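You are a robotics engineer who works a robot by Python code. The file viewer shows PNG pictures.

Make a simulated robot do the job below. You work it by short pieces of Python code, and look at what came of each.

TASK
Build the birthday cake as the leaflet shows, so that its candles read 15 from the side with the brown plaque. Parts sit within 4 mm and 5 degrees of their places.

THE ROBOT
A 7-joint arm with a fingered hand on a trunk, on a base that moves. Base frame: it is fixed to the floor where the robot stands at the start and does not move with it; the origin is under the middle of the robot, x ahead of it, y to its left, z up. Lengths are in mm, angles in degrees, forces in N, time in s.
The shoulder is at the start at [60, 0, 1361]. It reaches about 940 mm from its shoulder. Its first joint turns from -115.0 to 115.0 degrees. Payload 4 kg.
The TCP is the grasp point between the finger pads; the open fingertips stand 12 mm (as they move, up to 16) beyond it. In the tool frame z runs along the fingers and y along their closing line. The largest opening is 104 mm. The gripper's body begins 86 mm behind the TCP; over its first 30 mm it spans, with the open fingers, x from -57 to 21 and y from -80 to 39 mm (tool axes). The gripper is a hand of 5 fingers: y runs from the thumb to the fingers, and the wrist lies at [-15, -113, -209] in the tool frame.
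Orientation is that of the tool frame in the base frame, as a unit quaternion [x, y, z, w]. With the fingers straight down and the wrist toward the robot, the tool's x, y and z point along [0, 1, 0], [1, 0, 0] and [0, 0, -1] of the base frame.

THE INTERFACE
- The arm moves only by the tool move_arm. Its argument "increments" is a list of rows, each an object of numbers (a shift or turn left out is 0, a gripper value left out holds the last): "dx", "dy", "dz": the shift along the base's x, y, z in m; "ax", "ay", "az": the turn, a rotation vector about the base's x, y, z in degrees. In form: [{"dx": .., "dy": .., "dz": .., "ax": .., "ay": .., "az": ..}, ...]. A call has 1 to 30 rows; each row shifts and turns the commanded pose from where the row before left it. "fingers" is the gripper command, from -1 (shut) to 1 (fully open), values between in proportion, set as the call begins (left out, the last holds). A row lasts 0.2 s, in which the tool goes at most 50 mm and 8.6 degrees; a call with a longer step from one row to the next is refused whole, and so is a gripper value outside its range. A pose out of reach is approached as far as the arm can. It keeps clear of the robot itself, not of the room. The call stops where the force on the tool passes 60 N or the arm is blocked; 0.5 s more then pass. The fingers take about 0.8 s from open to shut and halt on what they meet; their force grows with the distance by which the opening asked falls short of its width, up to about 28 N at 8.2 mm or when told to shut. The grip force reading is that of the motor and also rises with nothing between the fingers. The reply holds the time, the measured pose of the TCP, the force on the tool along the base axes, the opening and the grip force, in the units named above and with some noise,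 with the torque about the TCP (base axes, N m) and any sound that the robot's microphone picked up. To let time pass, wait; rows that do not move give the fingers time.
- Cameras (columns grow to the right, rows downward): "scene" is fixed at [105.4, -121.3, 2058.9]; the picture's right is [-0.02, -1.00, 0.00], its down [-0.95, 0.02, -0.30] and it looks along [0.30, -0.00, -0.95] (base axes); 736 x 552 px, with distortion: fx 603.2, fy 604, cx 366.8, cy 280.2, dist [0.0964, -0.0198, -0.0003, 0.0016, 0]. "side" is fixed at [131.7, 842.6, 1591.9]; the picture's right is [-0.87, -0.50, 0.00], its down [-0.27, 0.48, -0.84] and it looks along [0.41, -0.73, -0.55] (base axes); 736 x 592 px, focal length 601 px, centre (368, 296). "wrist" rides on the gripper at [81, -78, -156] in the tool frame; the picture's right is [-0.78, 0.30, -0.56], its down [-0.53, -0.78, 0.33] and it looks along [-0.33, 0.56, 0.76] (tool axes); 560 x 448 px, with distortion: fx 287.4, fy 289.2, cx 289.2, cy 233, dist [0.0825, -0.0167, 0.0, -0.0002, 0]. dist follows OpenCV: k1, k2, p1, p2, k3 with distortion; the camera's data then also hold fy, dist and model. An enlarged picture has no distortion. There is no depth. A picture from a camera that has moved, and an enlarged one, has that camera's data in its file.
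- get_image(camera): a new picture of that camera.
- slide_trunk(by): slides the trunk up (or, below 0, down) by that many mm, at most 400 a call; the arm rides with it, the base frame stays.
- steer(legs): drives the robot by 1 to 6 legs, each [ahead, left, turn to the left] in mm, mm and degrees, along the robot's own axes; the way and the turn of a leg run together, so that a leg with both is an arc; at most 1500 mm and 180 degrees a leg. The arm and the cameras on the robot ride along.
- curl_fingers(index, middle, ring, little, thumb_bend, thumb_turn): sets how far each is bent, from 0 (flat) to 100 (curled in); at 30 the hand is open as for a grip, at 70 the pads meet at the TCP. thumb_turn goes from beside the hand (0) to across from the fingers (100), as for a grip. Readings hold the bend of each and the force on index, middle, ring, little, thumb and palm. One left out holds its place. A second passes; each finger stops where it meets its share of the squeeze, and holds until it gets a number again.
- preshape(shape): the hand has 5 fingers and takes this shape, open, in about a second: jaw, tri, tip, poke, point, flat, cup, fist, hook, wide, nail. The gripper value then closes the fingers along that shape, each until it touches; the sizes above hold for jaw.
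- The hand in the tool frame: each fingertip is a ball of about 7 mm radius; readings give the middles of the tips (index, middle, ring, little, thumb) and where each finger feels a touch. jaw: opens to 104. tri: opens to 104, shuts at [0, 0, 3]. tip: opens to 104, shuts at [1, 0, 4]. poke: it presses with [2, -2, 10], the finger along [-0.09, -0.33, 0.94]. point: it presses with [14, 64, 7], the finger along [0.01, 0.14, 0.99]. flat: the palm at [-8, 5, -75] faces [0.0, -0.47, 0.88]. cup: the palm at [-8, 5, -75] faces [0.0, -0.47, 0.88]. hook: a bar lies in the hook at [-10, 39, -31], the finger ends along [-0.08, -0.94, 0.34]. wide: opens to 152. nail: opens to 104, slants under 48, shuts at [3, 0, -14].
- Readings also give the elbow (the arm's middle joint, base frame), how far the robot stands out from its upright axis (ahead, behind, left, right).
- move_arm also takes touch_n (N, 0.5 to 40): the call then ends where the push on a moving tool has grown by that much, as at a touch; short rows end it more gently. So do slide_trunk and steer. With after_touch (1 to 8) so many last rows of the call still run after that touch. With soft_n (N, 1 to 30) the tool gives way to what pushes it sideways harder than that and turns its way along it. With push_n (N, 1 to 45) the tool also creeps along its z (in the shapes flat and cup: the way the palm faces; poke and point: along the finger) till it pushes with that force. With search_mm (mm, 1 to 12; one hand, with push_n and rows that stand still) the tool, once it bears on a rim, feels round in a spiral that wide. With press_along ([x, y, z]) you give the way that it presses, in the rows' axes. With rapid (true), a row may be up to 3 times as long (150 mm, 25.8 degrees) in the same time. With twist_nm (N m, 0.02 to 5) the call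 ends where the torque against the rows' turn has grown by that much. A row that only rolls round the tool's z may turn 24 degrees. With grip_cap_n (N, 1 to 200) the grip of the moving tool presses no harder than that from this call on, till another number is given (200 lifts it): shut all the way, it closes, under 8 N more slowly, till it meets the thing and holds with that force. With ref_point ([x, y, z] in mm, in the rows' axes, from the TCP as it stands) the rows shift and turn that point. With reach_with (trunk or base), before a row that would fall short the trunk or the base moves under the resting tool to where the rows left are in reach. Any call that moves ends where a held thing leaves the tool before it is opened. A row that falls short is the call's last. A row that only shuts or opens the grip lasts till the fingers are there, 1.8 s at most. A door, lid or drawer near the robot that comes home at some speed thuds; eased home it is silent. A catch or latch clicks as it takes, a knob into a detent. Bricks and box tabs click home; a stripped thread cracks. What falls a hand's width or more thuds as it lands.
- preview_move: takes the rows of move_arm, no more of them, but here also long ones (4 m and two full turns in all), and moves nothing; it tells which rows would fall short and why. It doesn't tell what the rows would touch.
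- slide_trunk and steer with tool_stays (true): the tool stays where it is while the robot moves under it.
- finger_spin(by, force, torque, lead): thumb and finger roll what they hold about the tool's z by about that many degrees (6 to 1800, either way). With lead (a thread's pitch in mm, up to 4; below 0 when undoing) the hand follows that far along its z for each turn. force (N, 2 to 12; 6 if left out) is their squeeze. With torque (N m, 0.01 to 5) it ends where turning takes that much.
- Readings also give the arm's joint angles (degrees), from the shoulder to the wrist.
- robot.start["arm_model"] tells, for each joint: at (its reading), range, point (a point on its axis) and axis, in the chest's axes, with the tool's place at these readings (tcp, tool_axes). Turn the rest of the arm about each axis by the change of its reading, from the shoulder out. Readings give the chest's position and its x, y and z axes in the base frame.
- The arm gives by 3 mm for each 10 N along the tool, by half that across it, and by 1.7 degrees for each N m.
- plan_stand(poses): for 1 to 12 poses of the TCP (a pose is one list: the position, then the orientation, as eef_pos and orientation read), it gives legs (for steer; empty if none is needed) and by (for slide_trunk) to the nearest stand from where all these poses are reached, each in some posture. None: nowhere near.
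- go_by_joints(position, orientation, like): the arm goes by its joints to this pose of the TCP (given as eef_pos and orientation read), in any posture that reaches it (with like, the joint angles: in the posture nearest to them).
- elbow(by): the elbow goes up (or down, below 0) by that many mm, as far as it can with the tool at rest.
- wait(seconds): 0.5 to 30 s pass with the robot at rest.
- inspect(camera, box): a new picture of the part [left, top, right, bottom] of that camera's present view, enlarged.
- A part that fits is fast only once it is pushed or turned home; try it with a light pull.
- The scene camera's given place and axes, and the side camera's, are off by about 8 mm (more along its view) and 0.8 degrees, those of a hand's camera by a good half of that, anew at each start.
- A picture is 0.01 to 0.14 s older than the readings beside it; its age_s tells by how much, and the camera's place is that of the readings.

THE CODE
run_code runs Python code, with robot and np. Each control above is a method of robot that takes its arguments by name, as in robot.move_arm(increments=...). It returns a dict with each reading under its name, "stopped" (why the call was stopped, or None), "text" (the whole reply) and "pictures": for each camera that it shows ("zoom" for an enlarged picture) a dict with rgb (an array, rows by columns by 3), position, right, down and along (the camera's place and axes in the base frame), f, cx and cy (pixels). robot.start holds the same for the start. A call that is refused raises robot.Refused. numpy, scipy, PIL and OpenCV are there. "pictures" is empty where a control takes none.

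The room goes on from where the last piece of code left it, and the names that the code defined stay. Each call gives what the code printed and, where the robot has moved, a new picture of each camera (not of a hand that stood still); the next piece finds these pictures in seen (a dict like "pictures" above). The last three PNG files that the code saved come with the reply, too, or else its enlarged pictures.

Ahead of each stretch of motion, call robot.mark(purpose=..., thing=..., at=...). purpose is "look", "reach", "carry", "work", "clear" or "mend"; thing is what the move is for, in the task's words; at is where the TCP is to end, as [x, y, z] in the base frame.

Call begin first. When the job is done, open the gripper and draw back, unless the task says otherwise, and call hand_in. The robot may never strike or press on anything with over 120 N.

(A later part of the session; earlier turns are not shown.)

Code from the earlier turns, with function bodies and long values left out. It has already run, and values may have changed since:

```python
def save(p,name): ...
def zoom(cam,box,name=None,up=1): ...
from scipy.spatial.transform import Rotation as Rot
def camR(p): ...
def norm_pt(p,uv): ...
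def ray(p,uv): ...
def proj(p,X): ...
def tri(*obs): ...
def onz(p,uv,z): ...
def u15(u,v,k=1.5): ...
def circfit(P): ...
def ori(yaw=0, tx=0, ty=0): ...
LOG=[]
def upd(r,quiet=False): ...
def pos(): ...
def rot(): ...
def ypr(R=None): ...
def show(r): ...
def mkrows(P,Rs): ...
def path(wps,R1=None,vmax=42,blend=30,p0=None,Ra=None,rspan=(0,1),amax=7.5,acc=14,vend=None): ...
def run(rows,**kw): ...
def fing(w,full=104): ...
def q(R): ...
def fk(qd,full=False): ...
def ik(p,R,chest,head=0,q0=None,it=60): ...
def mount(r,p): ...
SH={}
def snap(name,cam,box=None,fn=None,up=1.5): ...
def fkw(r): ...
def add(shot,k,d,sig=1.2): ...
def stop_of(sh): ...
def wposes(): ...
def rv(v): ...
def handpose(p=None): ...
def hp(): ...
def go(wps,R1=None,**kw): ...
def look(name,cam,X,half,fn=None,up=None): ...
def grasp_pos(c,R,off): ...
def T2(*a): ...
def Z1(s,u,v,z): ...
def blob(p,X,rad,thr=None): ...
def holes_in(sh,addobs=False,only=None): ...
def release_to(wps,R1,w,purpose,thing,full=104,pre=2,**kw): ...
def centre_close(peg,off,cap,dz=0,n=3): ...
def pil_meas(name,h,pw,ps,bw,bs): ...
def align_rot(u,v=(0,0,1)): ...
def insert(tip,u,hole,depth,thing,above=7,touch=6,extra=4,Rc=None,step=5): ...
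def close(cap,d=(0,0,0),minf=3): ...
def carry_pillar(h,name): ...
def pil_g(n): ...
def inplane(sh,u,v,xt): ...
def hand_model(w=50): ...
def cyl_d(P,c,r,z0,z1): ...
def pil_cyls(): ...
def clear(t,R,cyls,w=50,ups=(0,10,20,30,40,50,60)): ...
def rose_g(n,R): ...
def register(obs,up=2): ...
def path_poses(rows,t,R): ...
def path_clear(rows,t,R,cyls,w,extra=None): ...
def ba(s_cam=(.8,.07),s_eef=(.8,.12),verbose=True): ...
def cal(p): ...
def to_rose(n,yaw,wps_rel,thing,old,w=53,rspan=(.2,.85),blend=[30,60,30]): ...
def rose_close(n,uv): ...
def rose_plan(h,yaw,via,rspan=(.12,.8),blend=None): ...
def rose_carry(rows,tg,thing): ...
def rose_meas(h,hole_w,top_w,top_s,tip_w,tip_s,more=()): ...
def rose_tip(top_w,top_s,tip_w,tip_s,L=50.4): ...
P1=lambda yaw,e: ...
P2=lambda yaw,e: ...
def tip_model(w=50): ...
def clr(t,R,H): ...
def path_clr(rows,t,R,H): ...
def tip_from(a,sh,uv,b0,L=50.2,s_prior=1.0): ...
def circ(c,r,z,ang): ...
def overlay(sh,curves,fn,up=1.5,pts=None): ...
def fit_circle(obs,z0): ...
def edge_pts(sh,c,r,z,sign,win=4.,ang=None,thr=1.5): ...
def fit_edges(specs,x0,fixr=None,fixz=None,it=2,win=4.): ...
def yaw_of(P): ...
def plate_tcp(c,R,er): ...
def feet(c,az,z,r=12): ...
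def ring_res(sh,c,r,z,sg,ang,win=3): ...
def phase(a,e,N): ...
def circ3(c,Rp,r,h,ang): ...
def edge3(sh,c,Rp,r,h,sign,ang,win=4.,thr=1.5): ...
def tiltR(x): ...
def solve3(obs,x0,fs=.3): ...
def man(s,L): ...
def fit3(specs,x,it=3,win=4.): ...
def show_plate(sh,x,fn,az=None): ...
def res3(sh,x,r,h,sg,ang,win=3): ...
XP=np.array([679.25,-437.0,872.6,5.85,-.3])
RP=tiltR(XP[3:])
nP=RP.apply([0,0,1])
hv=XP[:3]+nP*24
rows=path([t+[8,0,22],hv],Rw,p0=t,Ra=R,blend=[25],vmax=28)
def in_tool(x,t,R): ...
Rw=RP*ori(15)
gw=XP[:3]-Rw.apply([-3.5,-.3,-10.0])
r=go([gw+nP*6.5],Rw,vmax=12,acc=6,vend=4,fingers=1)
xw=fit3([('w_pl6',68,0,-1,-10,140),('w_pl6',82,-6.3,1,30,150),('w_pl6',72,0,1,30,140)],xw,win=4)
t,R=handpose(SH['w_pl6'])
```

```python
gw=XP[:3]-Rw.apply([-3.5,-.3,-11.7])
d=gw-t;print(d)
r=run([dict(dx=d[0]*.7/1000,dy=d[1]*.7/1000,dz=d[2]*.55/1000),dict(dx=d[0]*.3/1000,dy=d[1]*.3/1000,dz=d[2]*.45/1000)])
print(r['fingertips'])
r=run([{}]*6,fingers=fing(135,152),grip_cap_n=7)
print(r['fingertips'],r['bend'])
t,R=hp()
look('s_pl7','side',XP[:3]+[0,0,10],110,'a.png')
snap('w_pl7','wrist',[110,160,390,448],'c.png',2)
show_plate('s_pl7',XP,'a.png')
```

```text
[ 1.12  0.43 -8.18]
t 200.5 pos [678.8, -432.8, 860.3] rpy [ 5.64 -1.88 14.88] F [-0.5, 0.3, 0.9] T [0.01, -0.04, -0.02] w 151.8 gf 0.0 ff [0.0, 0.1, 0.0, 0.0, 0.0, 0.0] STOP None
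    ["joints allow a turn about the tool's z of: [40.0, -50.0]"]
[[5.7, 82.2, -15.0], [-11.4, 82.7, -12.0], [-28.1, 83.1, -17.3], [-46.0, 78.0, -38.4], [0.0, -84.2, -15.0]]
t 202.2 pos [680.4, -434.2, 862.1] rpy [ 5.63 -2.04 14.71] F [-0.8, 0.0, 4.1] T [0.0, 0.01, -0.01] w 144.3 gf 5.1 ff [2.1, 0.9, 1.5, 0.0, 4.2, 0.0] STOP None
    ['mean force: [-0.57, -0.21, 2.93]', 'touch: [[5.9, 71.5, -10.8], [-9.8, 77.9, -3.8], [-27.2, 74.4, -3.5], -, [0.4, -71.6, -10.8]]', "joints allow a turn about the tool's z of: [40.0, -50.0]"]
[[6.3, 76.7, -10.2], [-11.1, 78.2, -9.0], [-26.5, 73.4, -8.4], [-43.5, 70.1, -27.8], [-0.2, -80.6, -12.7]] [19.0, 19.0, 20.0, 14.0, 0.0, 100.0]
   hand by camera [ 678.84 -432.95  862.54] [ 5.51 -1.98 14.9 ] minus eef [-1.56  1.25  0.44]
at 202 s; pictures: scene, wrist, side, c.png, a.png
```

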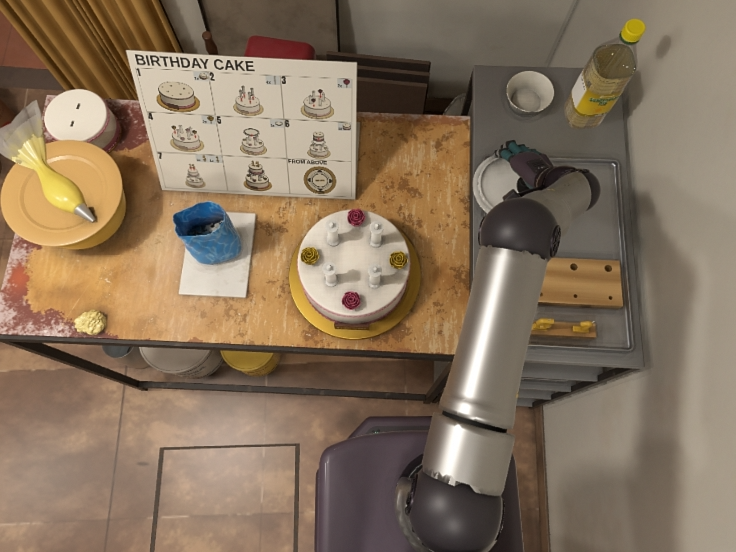

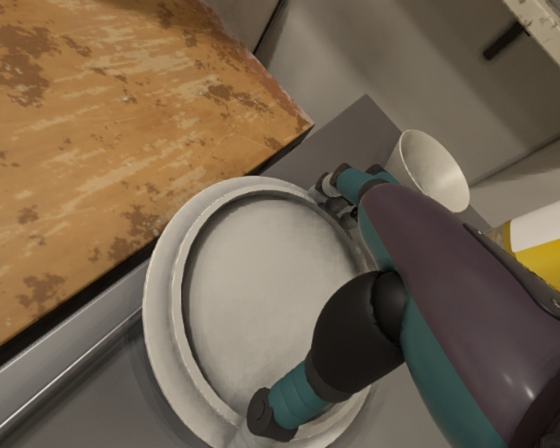

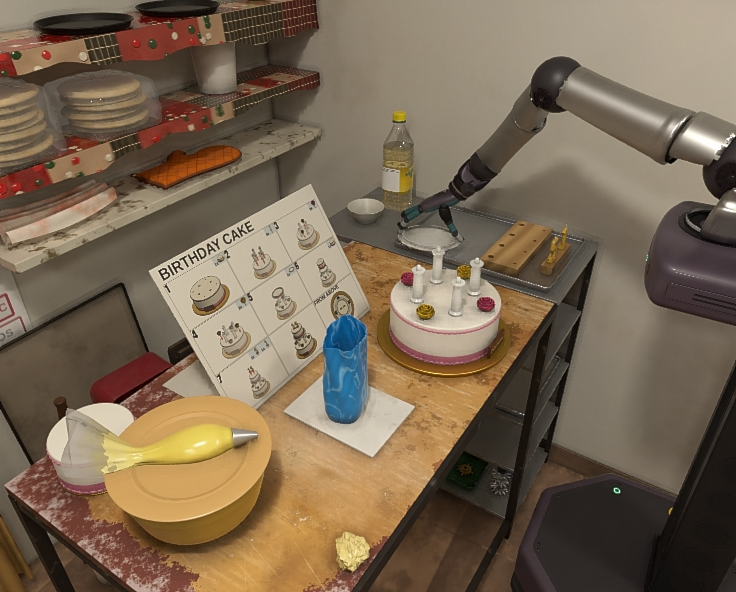

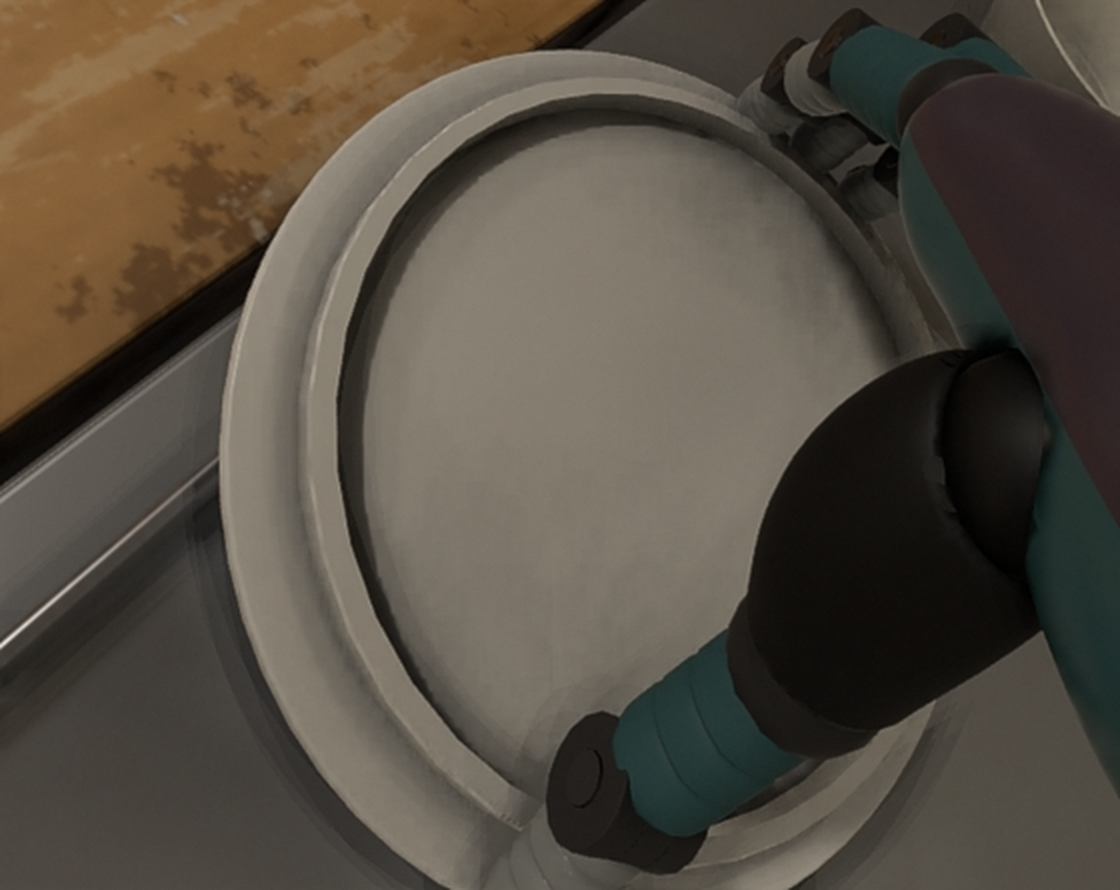

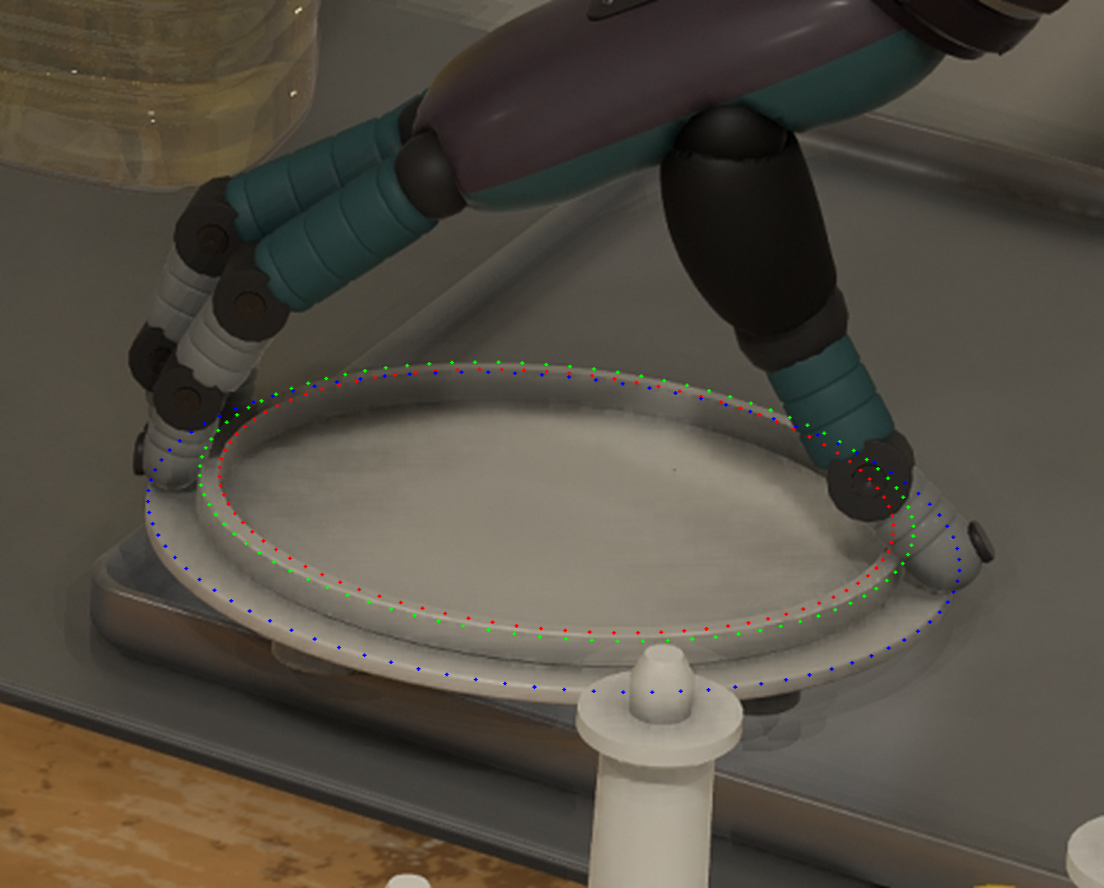

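```python
r=upd(robot.curl_fingers(index=7,middle=10,ring=10,little=0))
print(r['fingertips'],r['bend'])
t,R=hp()
look('s_pl8','side',XP[:3]+[0,0,10],110,'a.png')
show_plate('s_pl8',XP,'a.png')
snap('w_pl8','wrist',[110,160,390,448],'c.png',2)
show_plate('w_pl8',XP,'c.png')
```

```text
t 203.1 pos [678.8, -434.2, 861.6] rpy [ 5.63 -2.04 14.71] F [-0.3, -0.6, 4.5] T [0.0, -0.04, -0.01] w 151.2 gf 2.0 ff [0.0, 1.8, 0.0, 0.1, 1.9, 0.0] STOP None
    ['mean force: [-0.78, -0.23, 3.04]', 'touch: [-, [-9.8, 79.5, -2.3], -, -, [0.1, -73.4, -9.8]]']
[[8.8, 84.9, -15.1], [-11.2, 82.0, -8.7], [-30.1, 82.2, -12.3], [-50.6, 70.2, -29.3], [0.0, -81.1, -12.4]] [11.0, 17.0, 13.0, 10.0, 0.0, 100.0]
   hand by camera [ 678.83 -433.44  860.72] [ 5.62 -1.92 14.81] minus eef [ 0.03  0.76 -0.88]
at 203 s; pictures: scene, wrist, side, a.png, c.png
```

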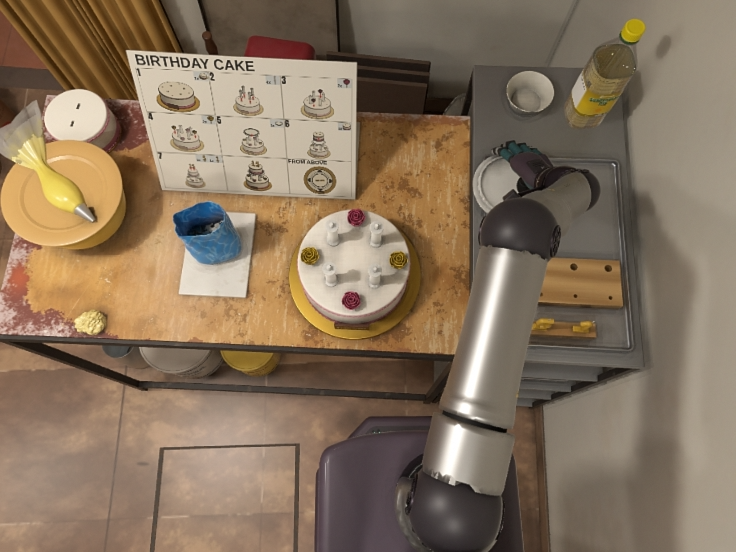

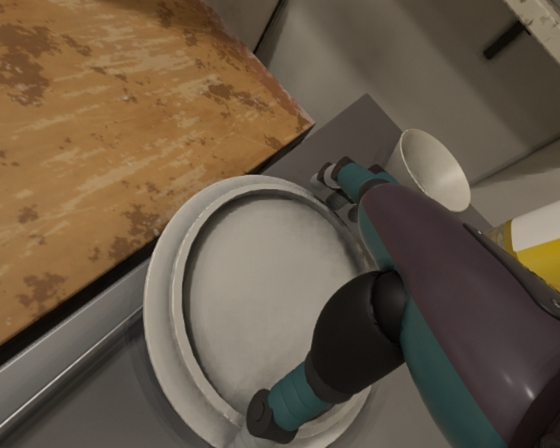

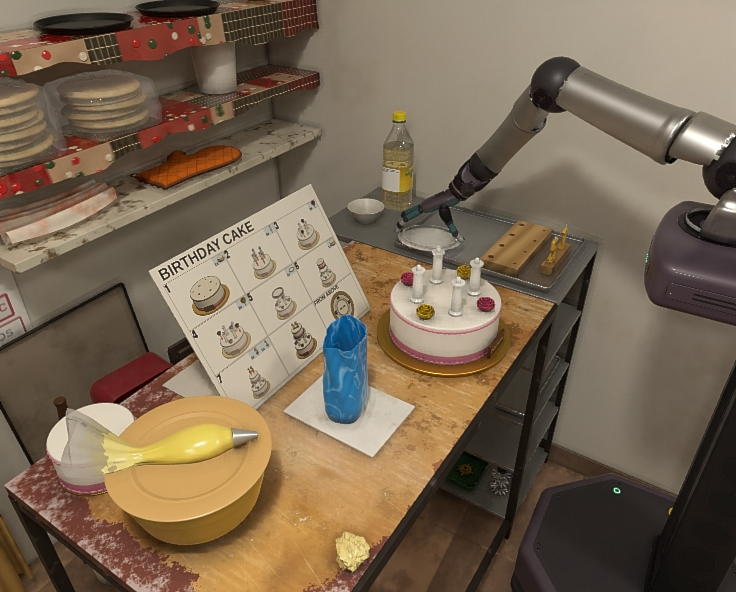

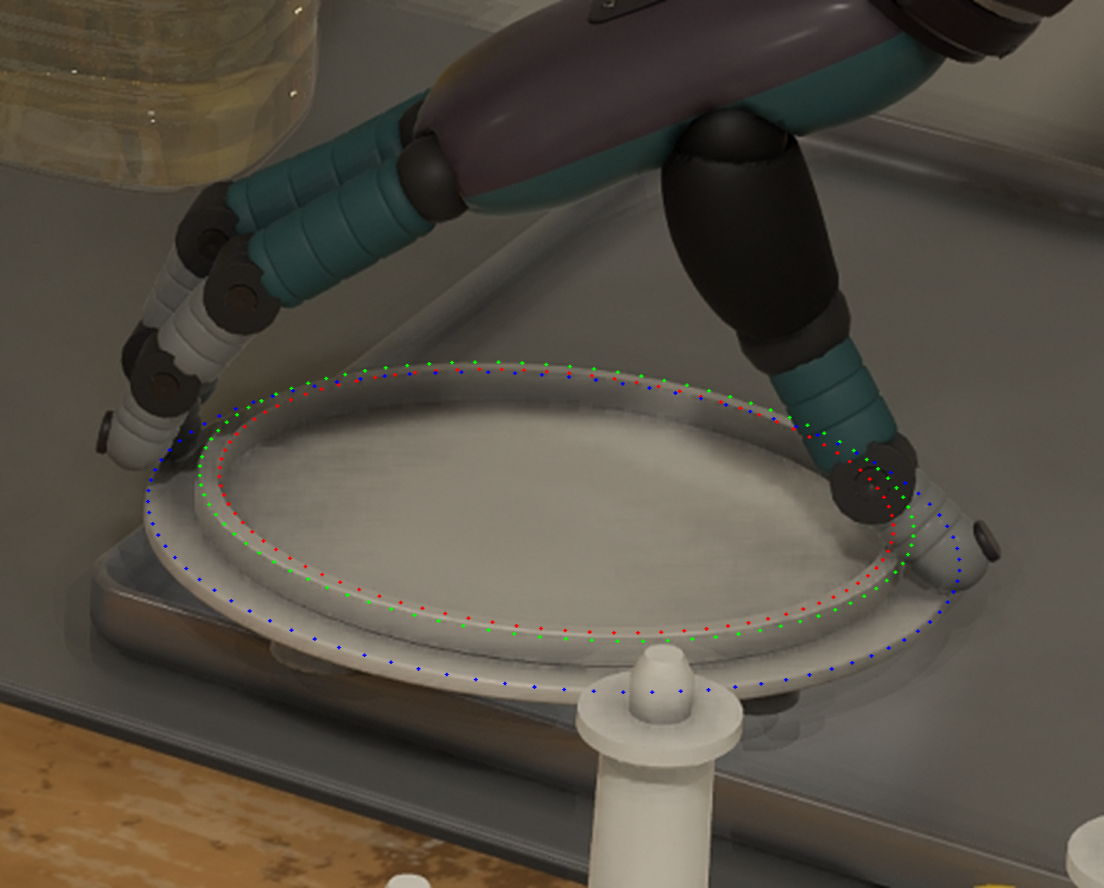

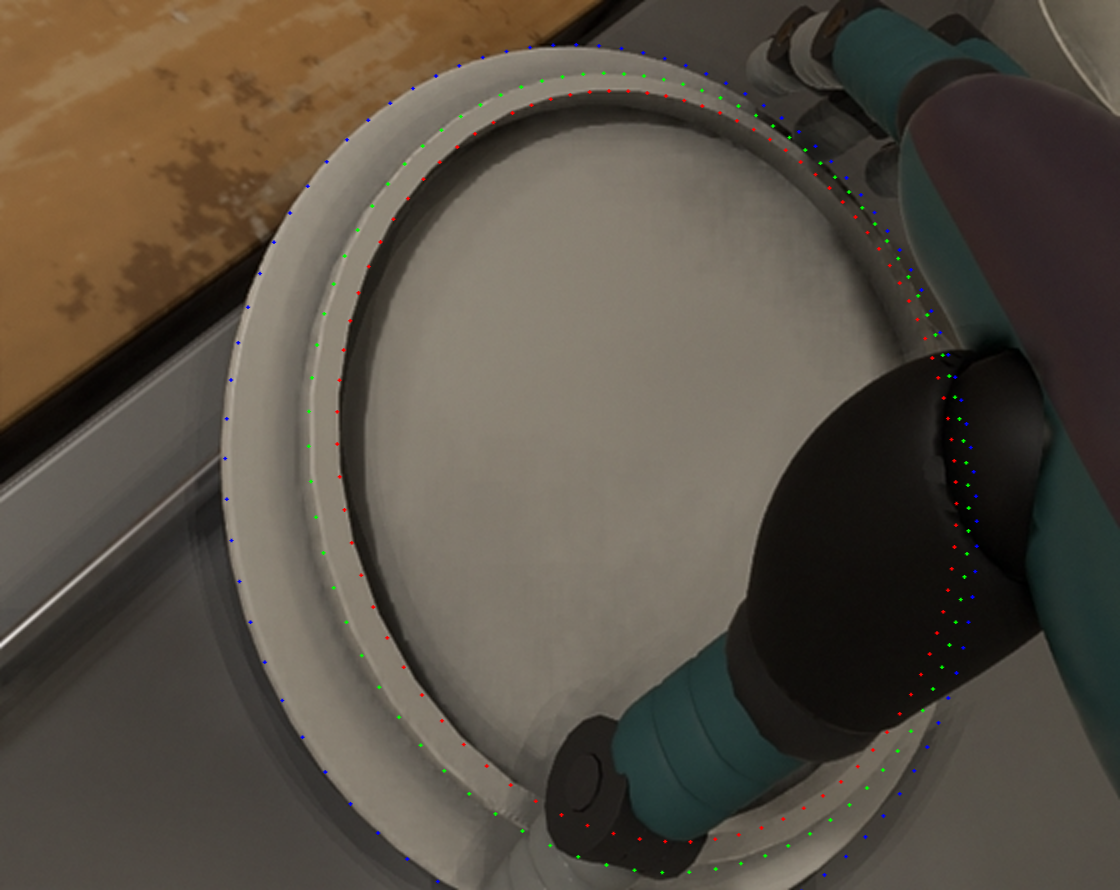

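```python
XP[:2]+=0.8*np.array([np.cos(np.radians(15)),np.sin(np.radians(15))])
nt=np.array([.09,.0486,1]);nt/=np.linalg.norm(nt)
ax=np.cross(nt,[0,0,1]);Rfix=Rot.from_rotvec(ax/np.linalg.norm(ax)*np.arcsin(np.linalg.norm(ax)))   # takes nt to tool z
Rw2=Rw*Rfix
ct=np.array([-1.5,3.0,-9.9])
gw=XP[:3]-Rw2.apply(ct)
t,R=handpose();t=(t+pos())/2
print(gw-t,ypr(Rw2),Rw2.apply(nt),nP)
rows=mkrows(np.array([t,t+(gw-t)*.3+nP*2.0,t+(gw-t)*.75+nP*1.5,gw]),[Rot.from_rotvec((Rw2*R.inv()).as_rotvec()*b)*R for b in (0,.4,.85,1)])
r=run(rows,fingers=1)
t,R=hp();print(r['fingertips'],r['bend'])
for f in r['fingertips']:
    X=RP.inv().apply(t+R.apply(f)-XP[:3]);print(np.hypot(*X[:2]).round(1),X[2].round(1))
look('s_pl9','side',XP[:3]+[0,0,10],110,'a.png')
show_plate('s_pl9',XP,'a.png')
snap('w_pl9','wrist',[110,160,390,448],'c.png',2)
show_plate('w_pl9',XP,'c.png')
```

```text
[-2.26 -2.27  1.6 ] [ 0.43  0.97 15.06] [ 0.01  0.1  -0.99] [-0.01 -0.1   0.99]
t 204.3 pos [676.7, -436.7, 861.0] rpy [ 0.4   1.17 15.12] F [0.0, -0.3, -0.6] T [-0.02, 0.0, -0.04] w 151.4 gf 0.0 ff [0.0, 0.1, 0.0, 0.0, 0.0, 0.0] STOP None
    ["joints allow a turn about the tool's z of: [40.0, -50.0]"]
   hand by camera [ 677.2  -435.28  862.92] [ 0.36  1.17 15.24] minus eef [0.5  1.42 1.92]
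[[7.5, 85.5, -16.1], [-10.1, 86.8, -15.2], [-29.3, 89.4, -19.3], [-49.8, 75.5, -34.8], [0.3, -82.8, -15.0]] [11.0, 13.0, 8.0, 3.0, 0.0, 100.0]
84.2 1.1
85.2 1.7
91.6 7.4
87.4 25.4
84.6 9.4
at 204 s; pictures: scene, wrist, side, a.png, c.png
```

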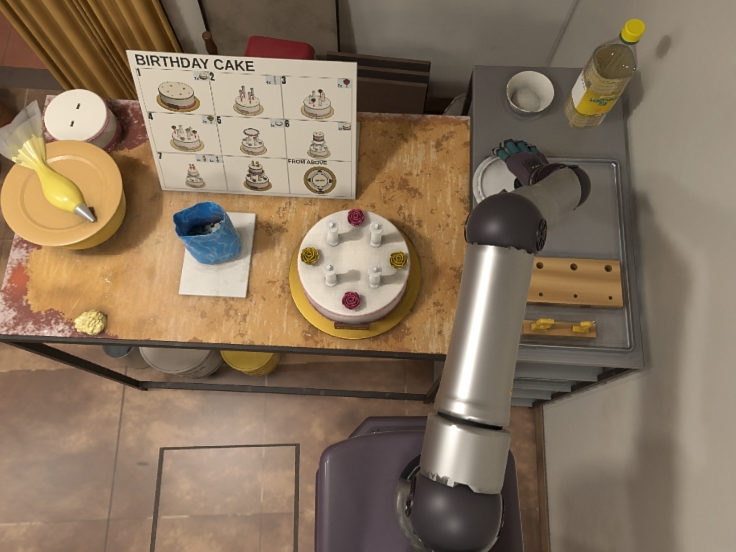

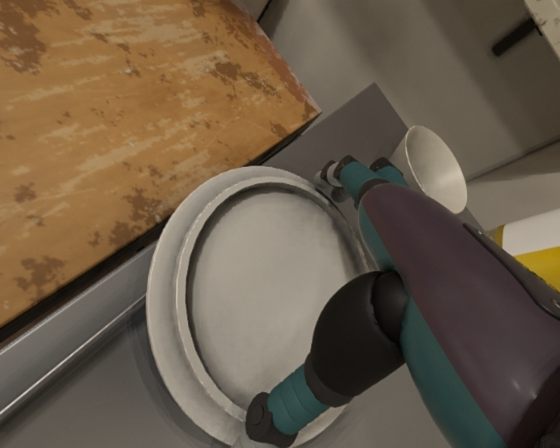

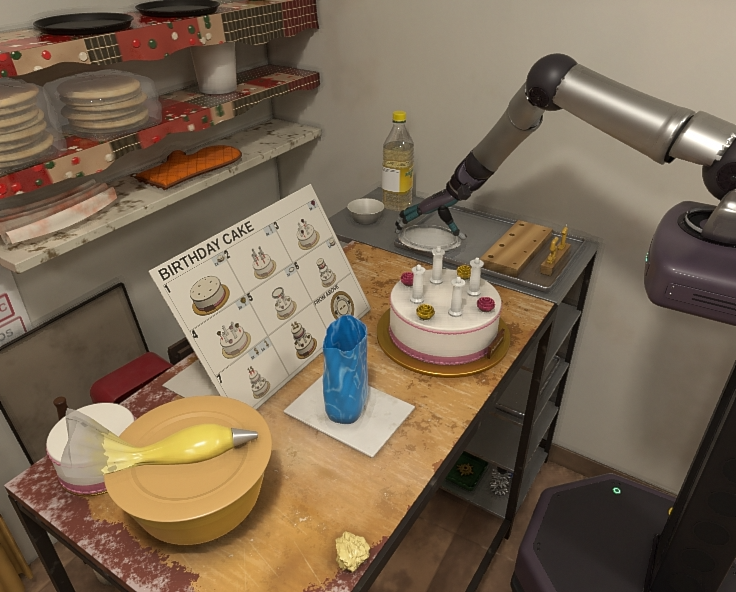

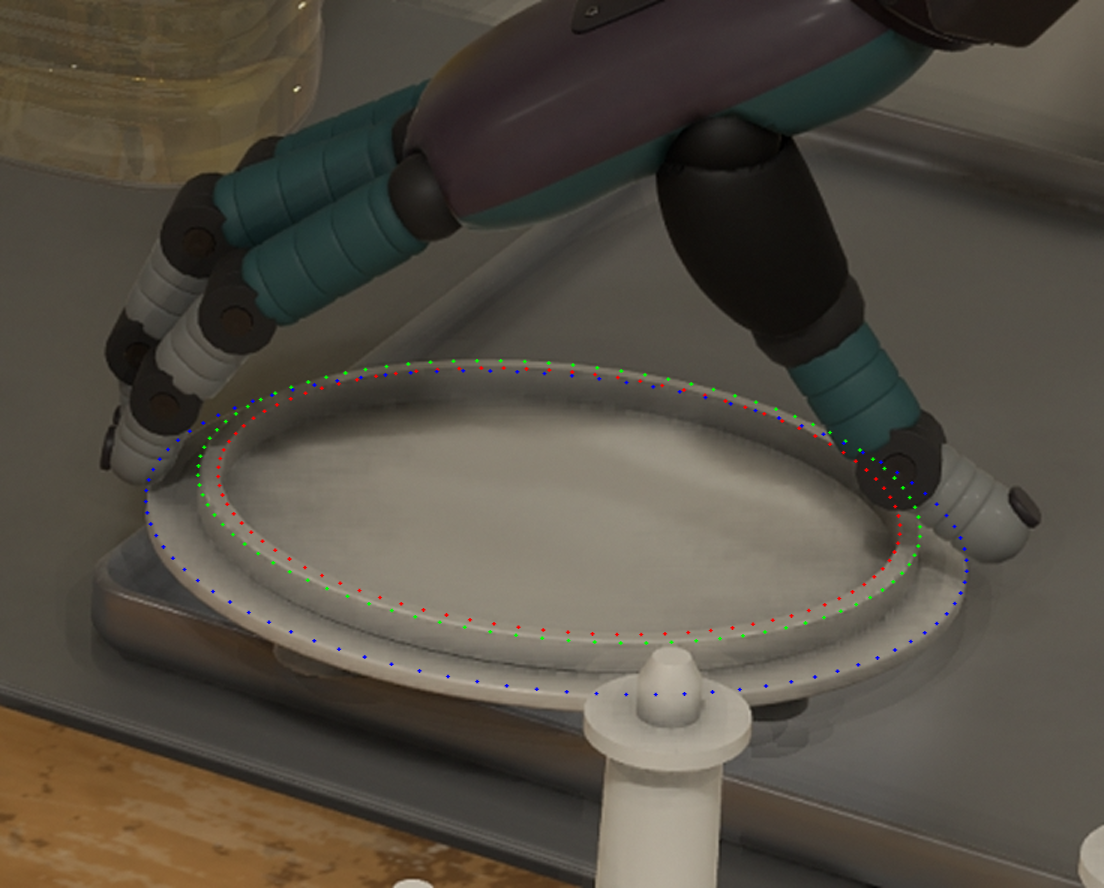

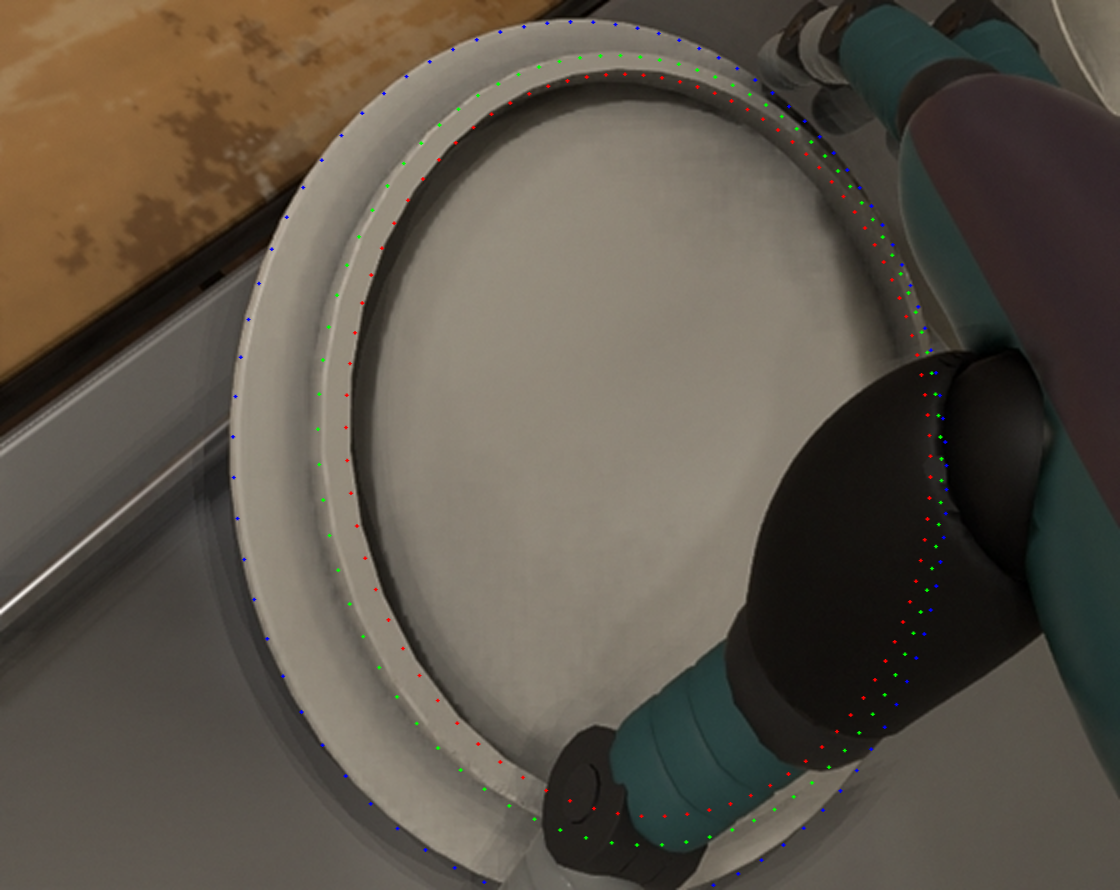

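```python
def tiltfix(nt):
    nt=np.array(nt,float);nt/=np.linalg.norm(nt);ax=np.cross(nt,[0,0,1]);return Rot.from_rotvec(ax/np.linalg.norm(ax)*np.arcsin(np.linalg.norm(ax)))
Rw2=Rw*tiltfix([.08,.072,1]);ct=np.array([-.8,6.5,-10.0])
gw=XP[:3]-Rw2.apply(ct)
t,R=handpose();t=t*.7+pos()*.3
print(gw-t)
r=run(mkrows(np.array([t,t+(gw-t)*[.7,.7,.3],gw]),[Rot.from_rotvec((Rw2*R.inv()).as_rotvec()*b)*R for b in (0,.5,1)]))
t,R=hp();print(r['fingertips'],r['bend'])
rad=[]
for f in r['fingertips']:
    X=RP.inv().apply(t+R.apply(f)-XP[:3]);print(np.hypot(*X[:2]).round(1),X[2].round(1));rad.append((np.hypot(*X[:2]),X[2]))
if max(rad[0][0],rad[1][0])<82.5 and max(rad[0][1],rad[1][1])<2.5:
    r=upd(robot.curl_fingers(thumb_bend=30));print(r['fingertips'],r['bend'])
look('s_pl10','side',XP[:3]+[0,0,10],110,'a.png')
show_plate('s_pl10',XP,'a.png')
snap('w_pl10','wrist',[110,160,390,448],'c.png',2)
show_plate('w_pl10',XP,'c.png')
```

```text
[-3.94 -1.95  0.54]
t 205.3 pos [672.2, -437.4, 862.8] rpy [ 1.26  2.12 15.14] F [-0.4, 0.3, 1.1] T [0.03, 0.0, 0.02] w 151.5 gf 0.1 ff [0.5, 0.2, 0.1, 0.1, 0.1, 0.0] STOP None
    ['touch: [[6.0, 77.9, -13.3], -, -, -, -]', "joints allow a turn about the tool's z of: [40.0, -50.0]"]
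   hand by camera [ 672.69 -437.11  861.89] [ 1.29  2.07 15.22] minus eef [ 0.49  0.29 -0.91]
[[5.6, 83.2, -14.9], [-10.6, 83.3, -12.8], [-28.1, 83.7, -16.1], [-46.0, 78.5, -38.4], [0.3, -82.8, -15.0]] [13.0, 15.0, 12.0, 0.0, 0.0, 100.0]
76.8 -1.8
77.1 -2.7
81.6 1.9
85.0 25.7
89.1 9.9
t 206.6 pos [673.0, -437.0, 864.0] rpy [ 1.1   2.14 15.13] F [-0.9, 0.0, 3.8] T [-0.03, 0.04, 0.01] w 139.2 gf 4.6 ff [2.8, 2.2, 0.0, 0.0, 5.7, 0.1] STOP None
    ['mean force: [-0.64, 0.14, 1.76]', 'touch: [[6.8, 80.3, -16.4], [-8.3, 87.1, -8.9], -, -, [-7.6, -61.3, -2.2]]']
[[6.9, 84.6, -15.1], [-10.6, 86.1, -14.2], [-28.1, 83.7, -16.1], [-46.0, 78.5, -38.4], [-8.0, -67.5, -4.0]] [12.0, 14.0, 12.0, 0.0, 17.0, 100.0]
at 207 s; pictures: scene, wrist, side, a.png, c.png
```

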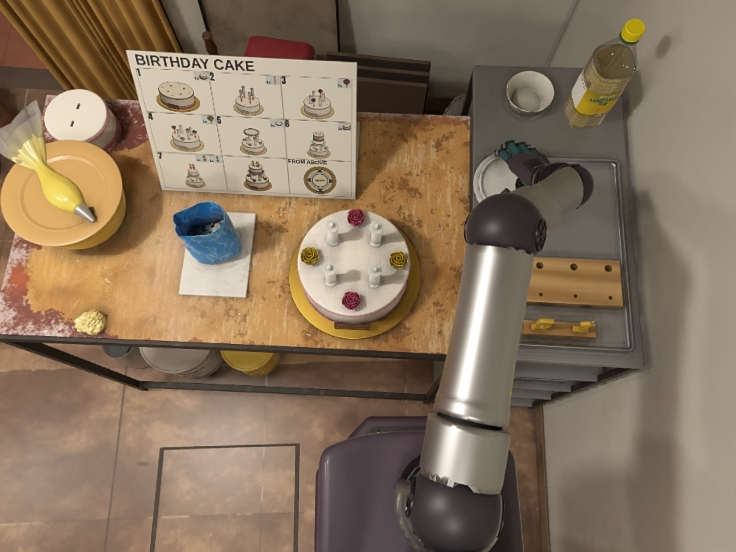

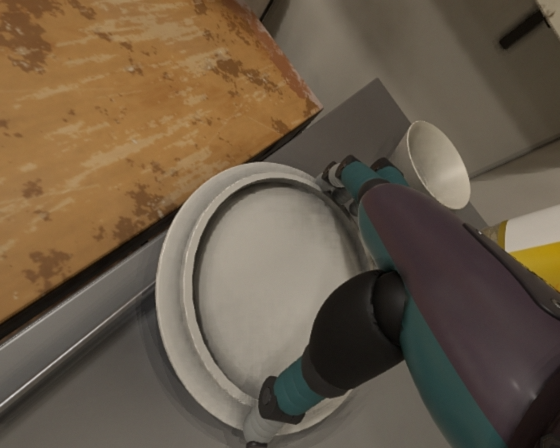

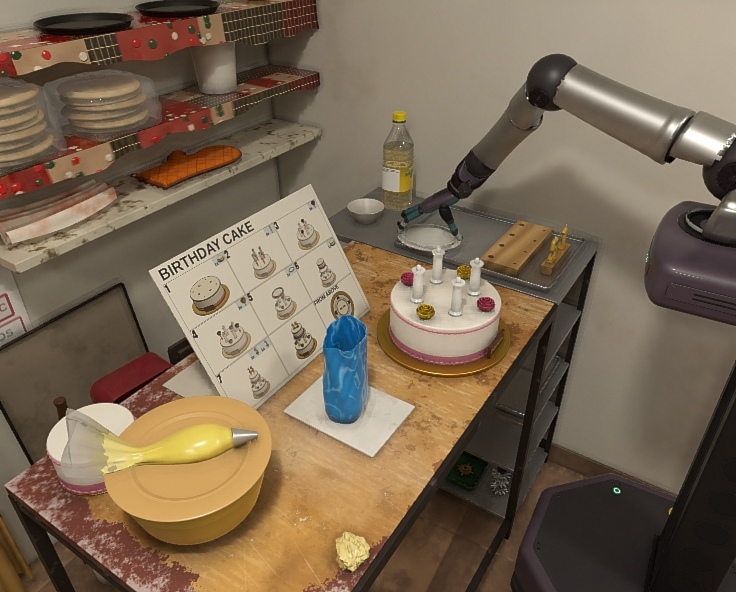

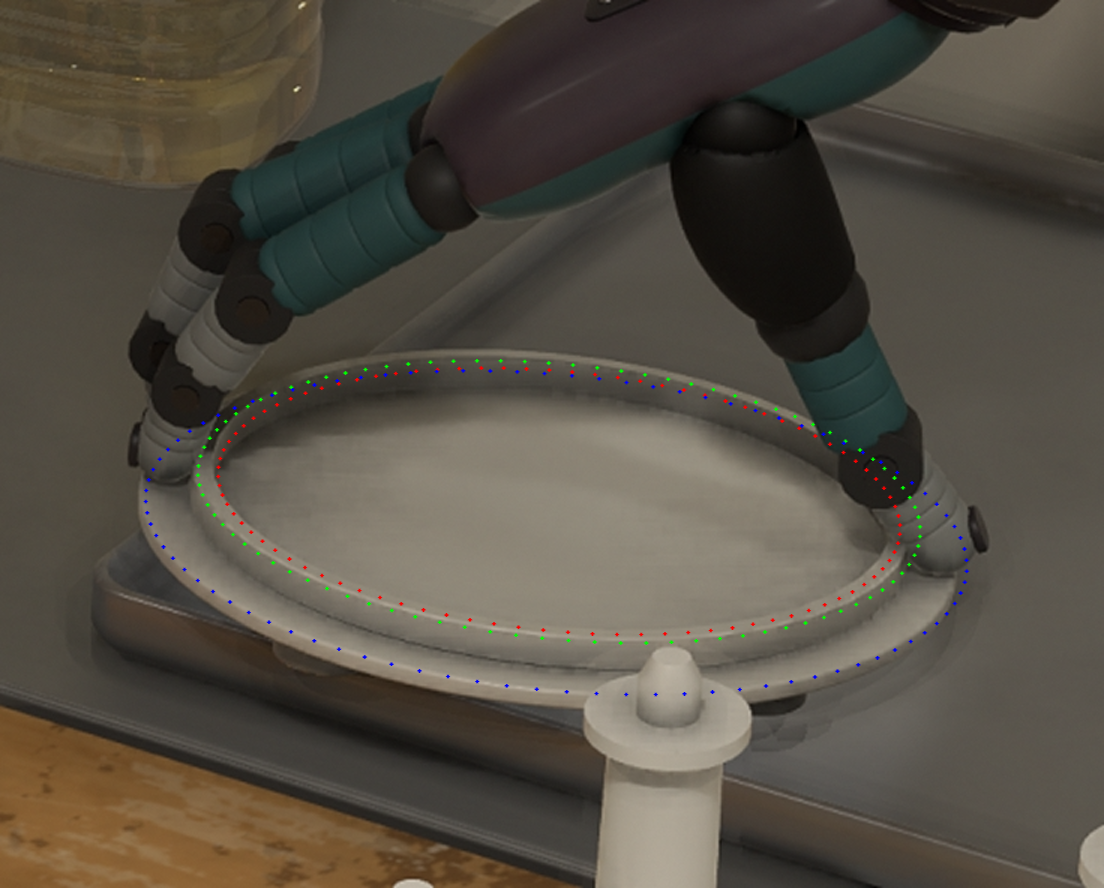

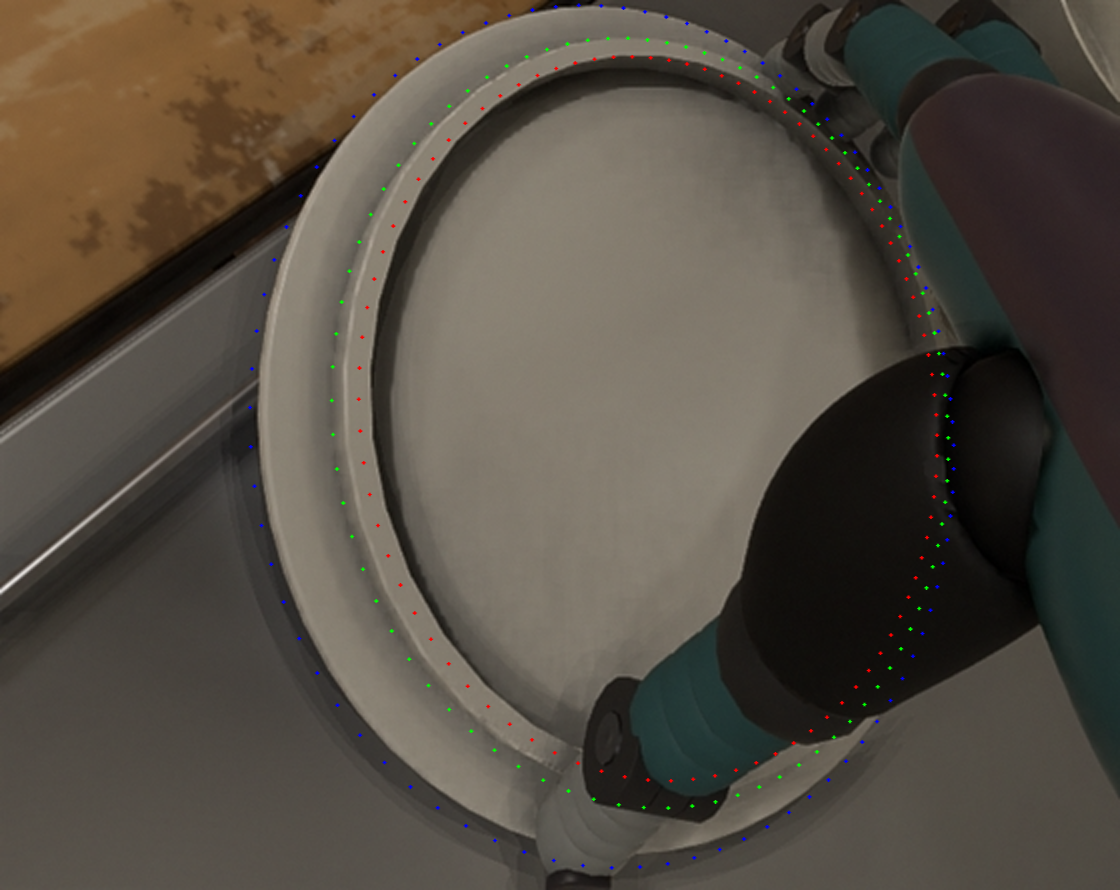

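```python
robot.mark(purpose='carry',thing='plate',at=[488.,-100.,1018.])
r=run([dict(dz=.003),dict(dz=.005),dict(dz=.006),dict(dz=.004),dict(dz=.002)])
t,R=hp();print(r['fingertips'],r['bend'])
look('s_pl11','side',XP[:3]+[0,0,25],110,'a.png')
snap('w_pl11','wrist',[110,140,390,448],'c.png',2)
look('z_pl11','scene',XP[:3]+[0,0,20],115,'b.png')
```

```text
t 207.9 pos [671.4, -438.5, 874.8] rpy [ 1.18  2.05 15.39] F [1.0, 0.0, 0.2] T [-0.02, 0.02, 0.02] w 124.6 gf 0.1 ff [0.1, 0.0, 0.0, 0.0, 0.0, 0.0] STOP stopped in row 5: the held thing left the tool; the commanded pose is now the measured one
    ["joints allow a turn about the tool's z of: [40.0, -50.0]", 'stopped in row 5: the held thing left the tool; the commanded pose is now the measured one']
   hand by camera [ 672.71 -437.9   874.21] [ 1.12  2.08 15.33] minus eef [ 1.31  0.6  -0.59]
[[6.3, 81.6, -14.3], [-10.4, 83.2, -12.6], [-28.1, 83.7, -16.1], [-46.0, 78.5, -38.4], [-8.2, -55.8, 1.0]] [15.0, 16.0, 12.0, 0.0, 19.0, 100.0]
at 208 s; pictures: scene, wrist, side, a.png, c.png, b.png
```

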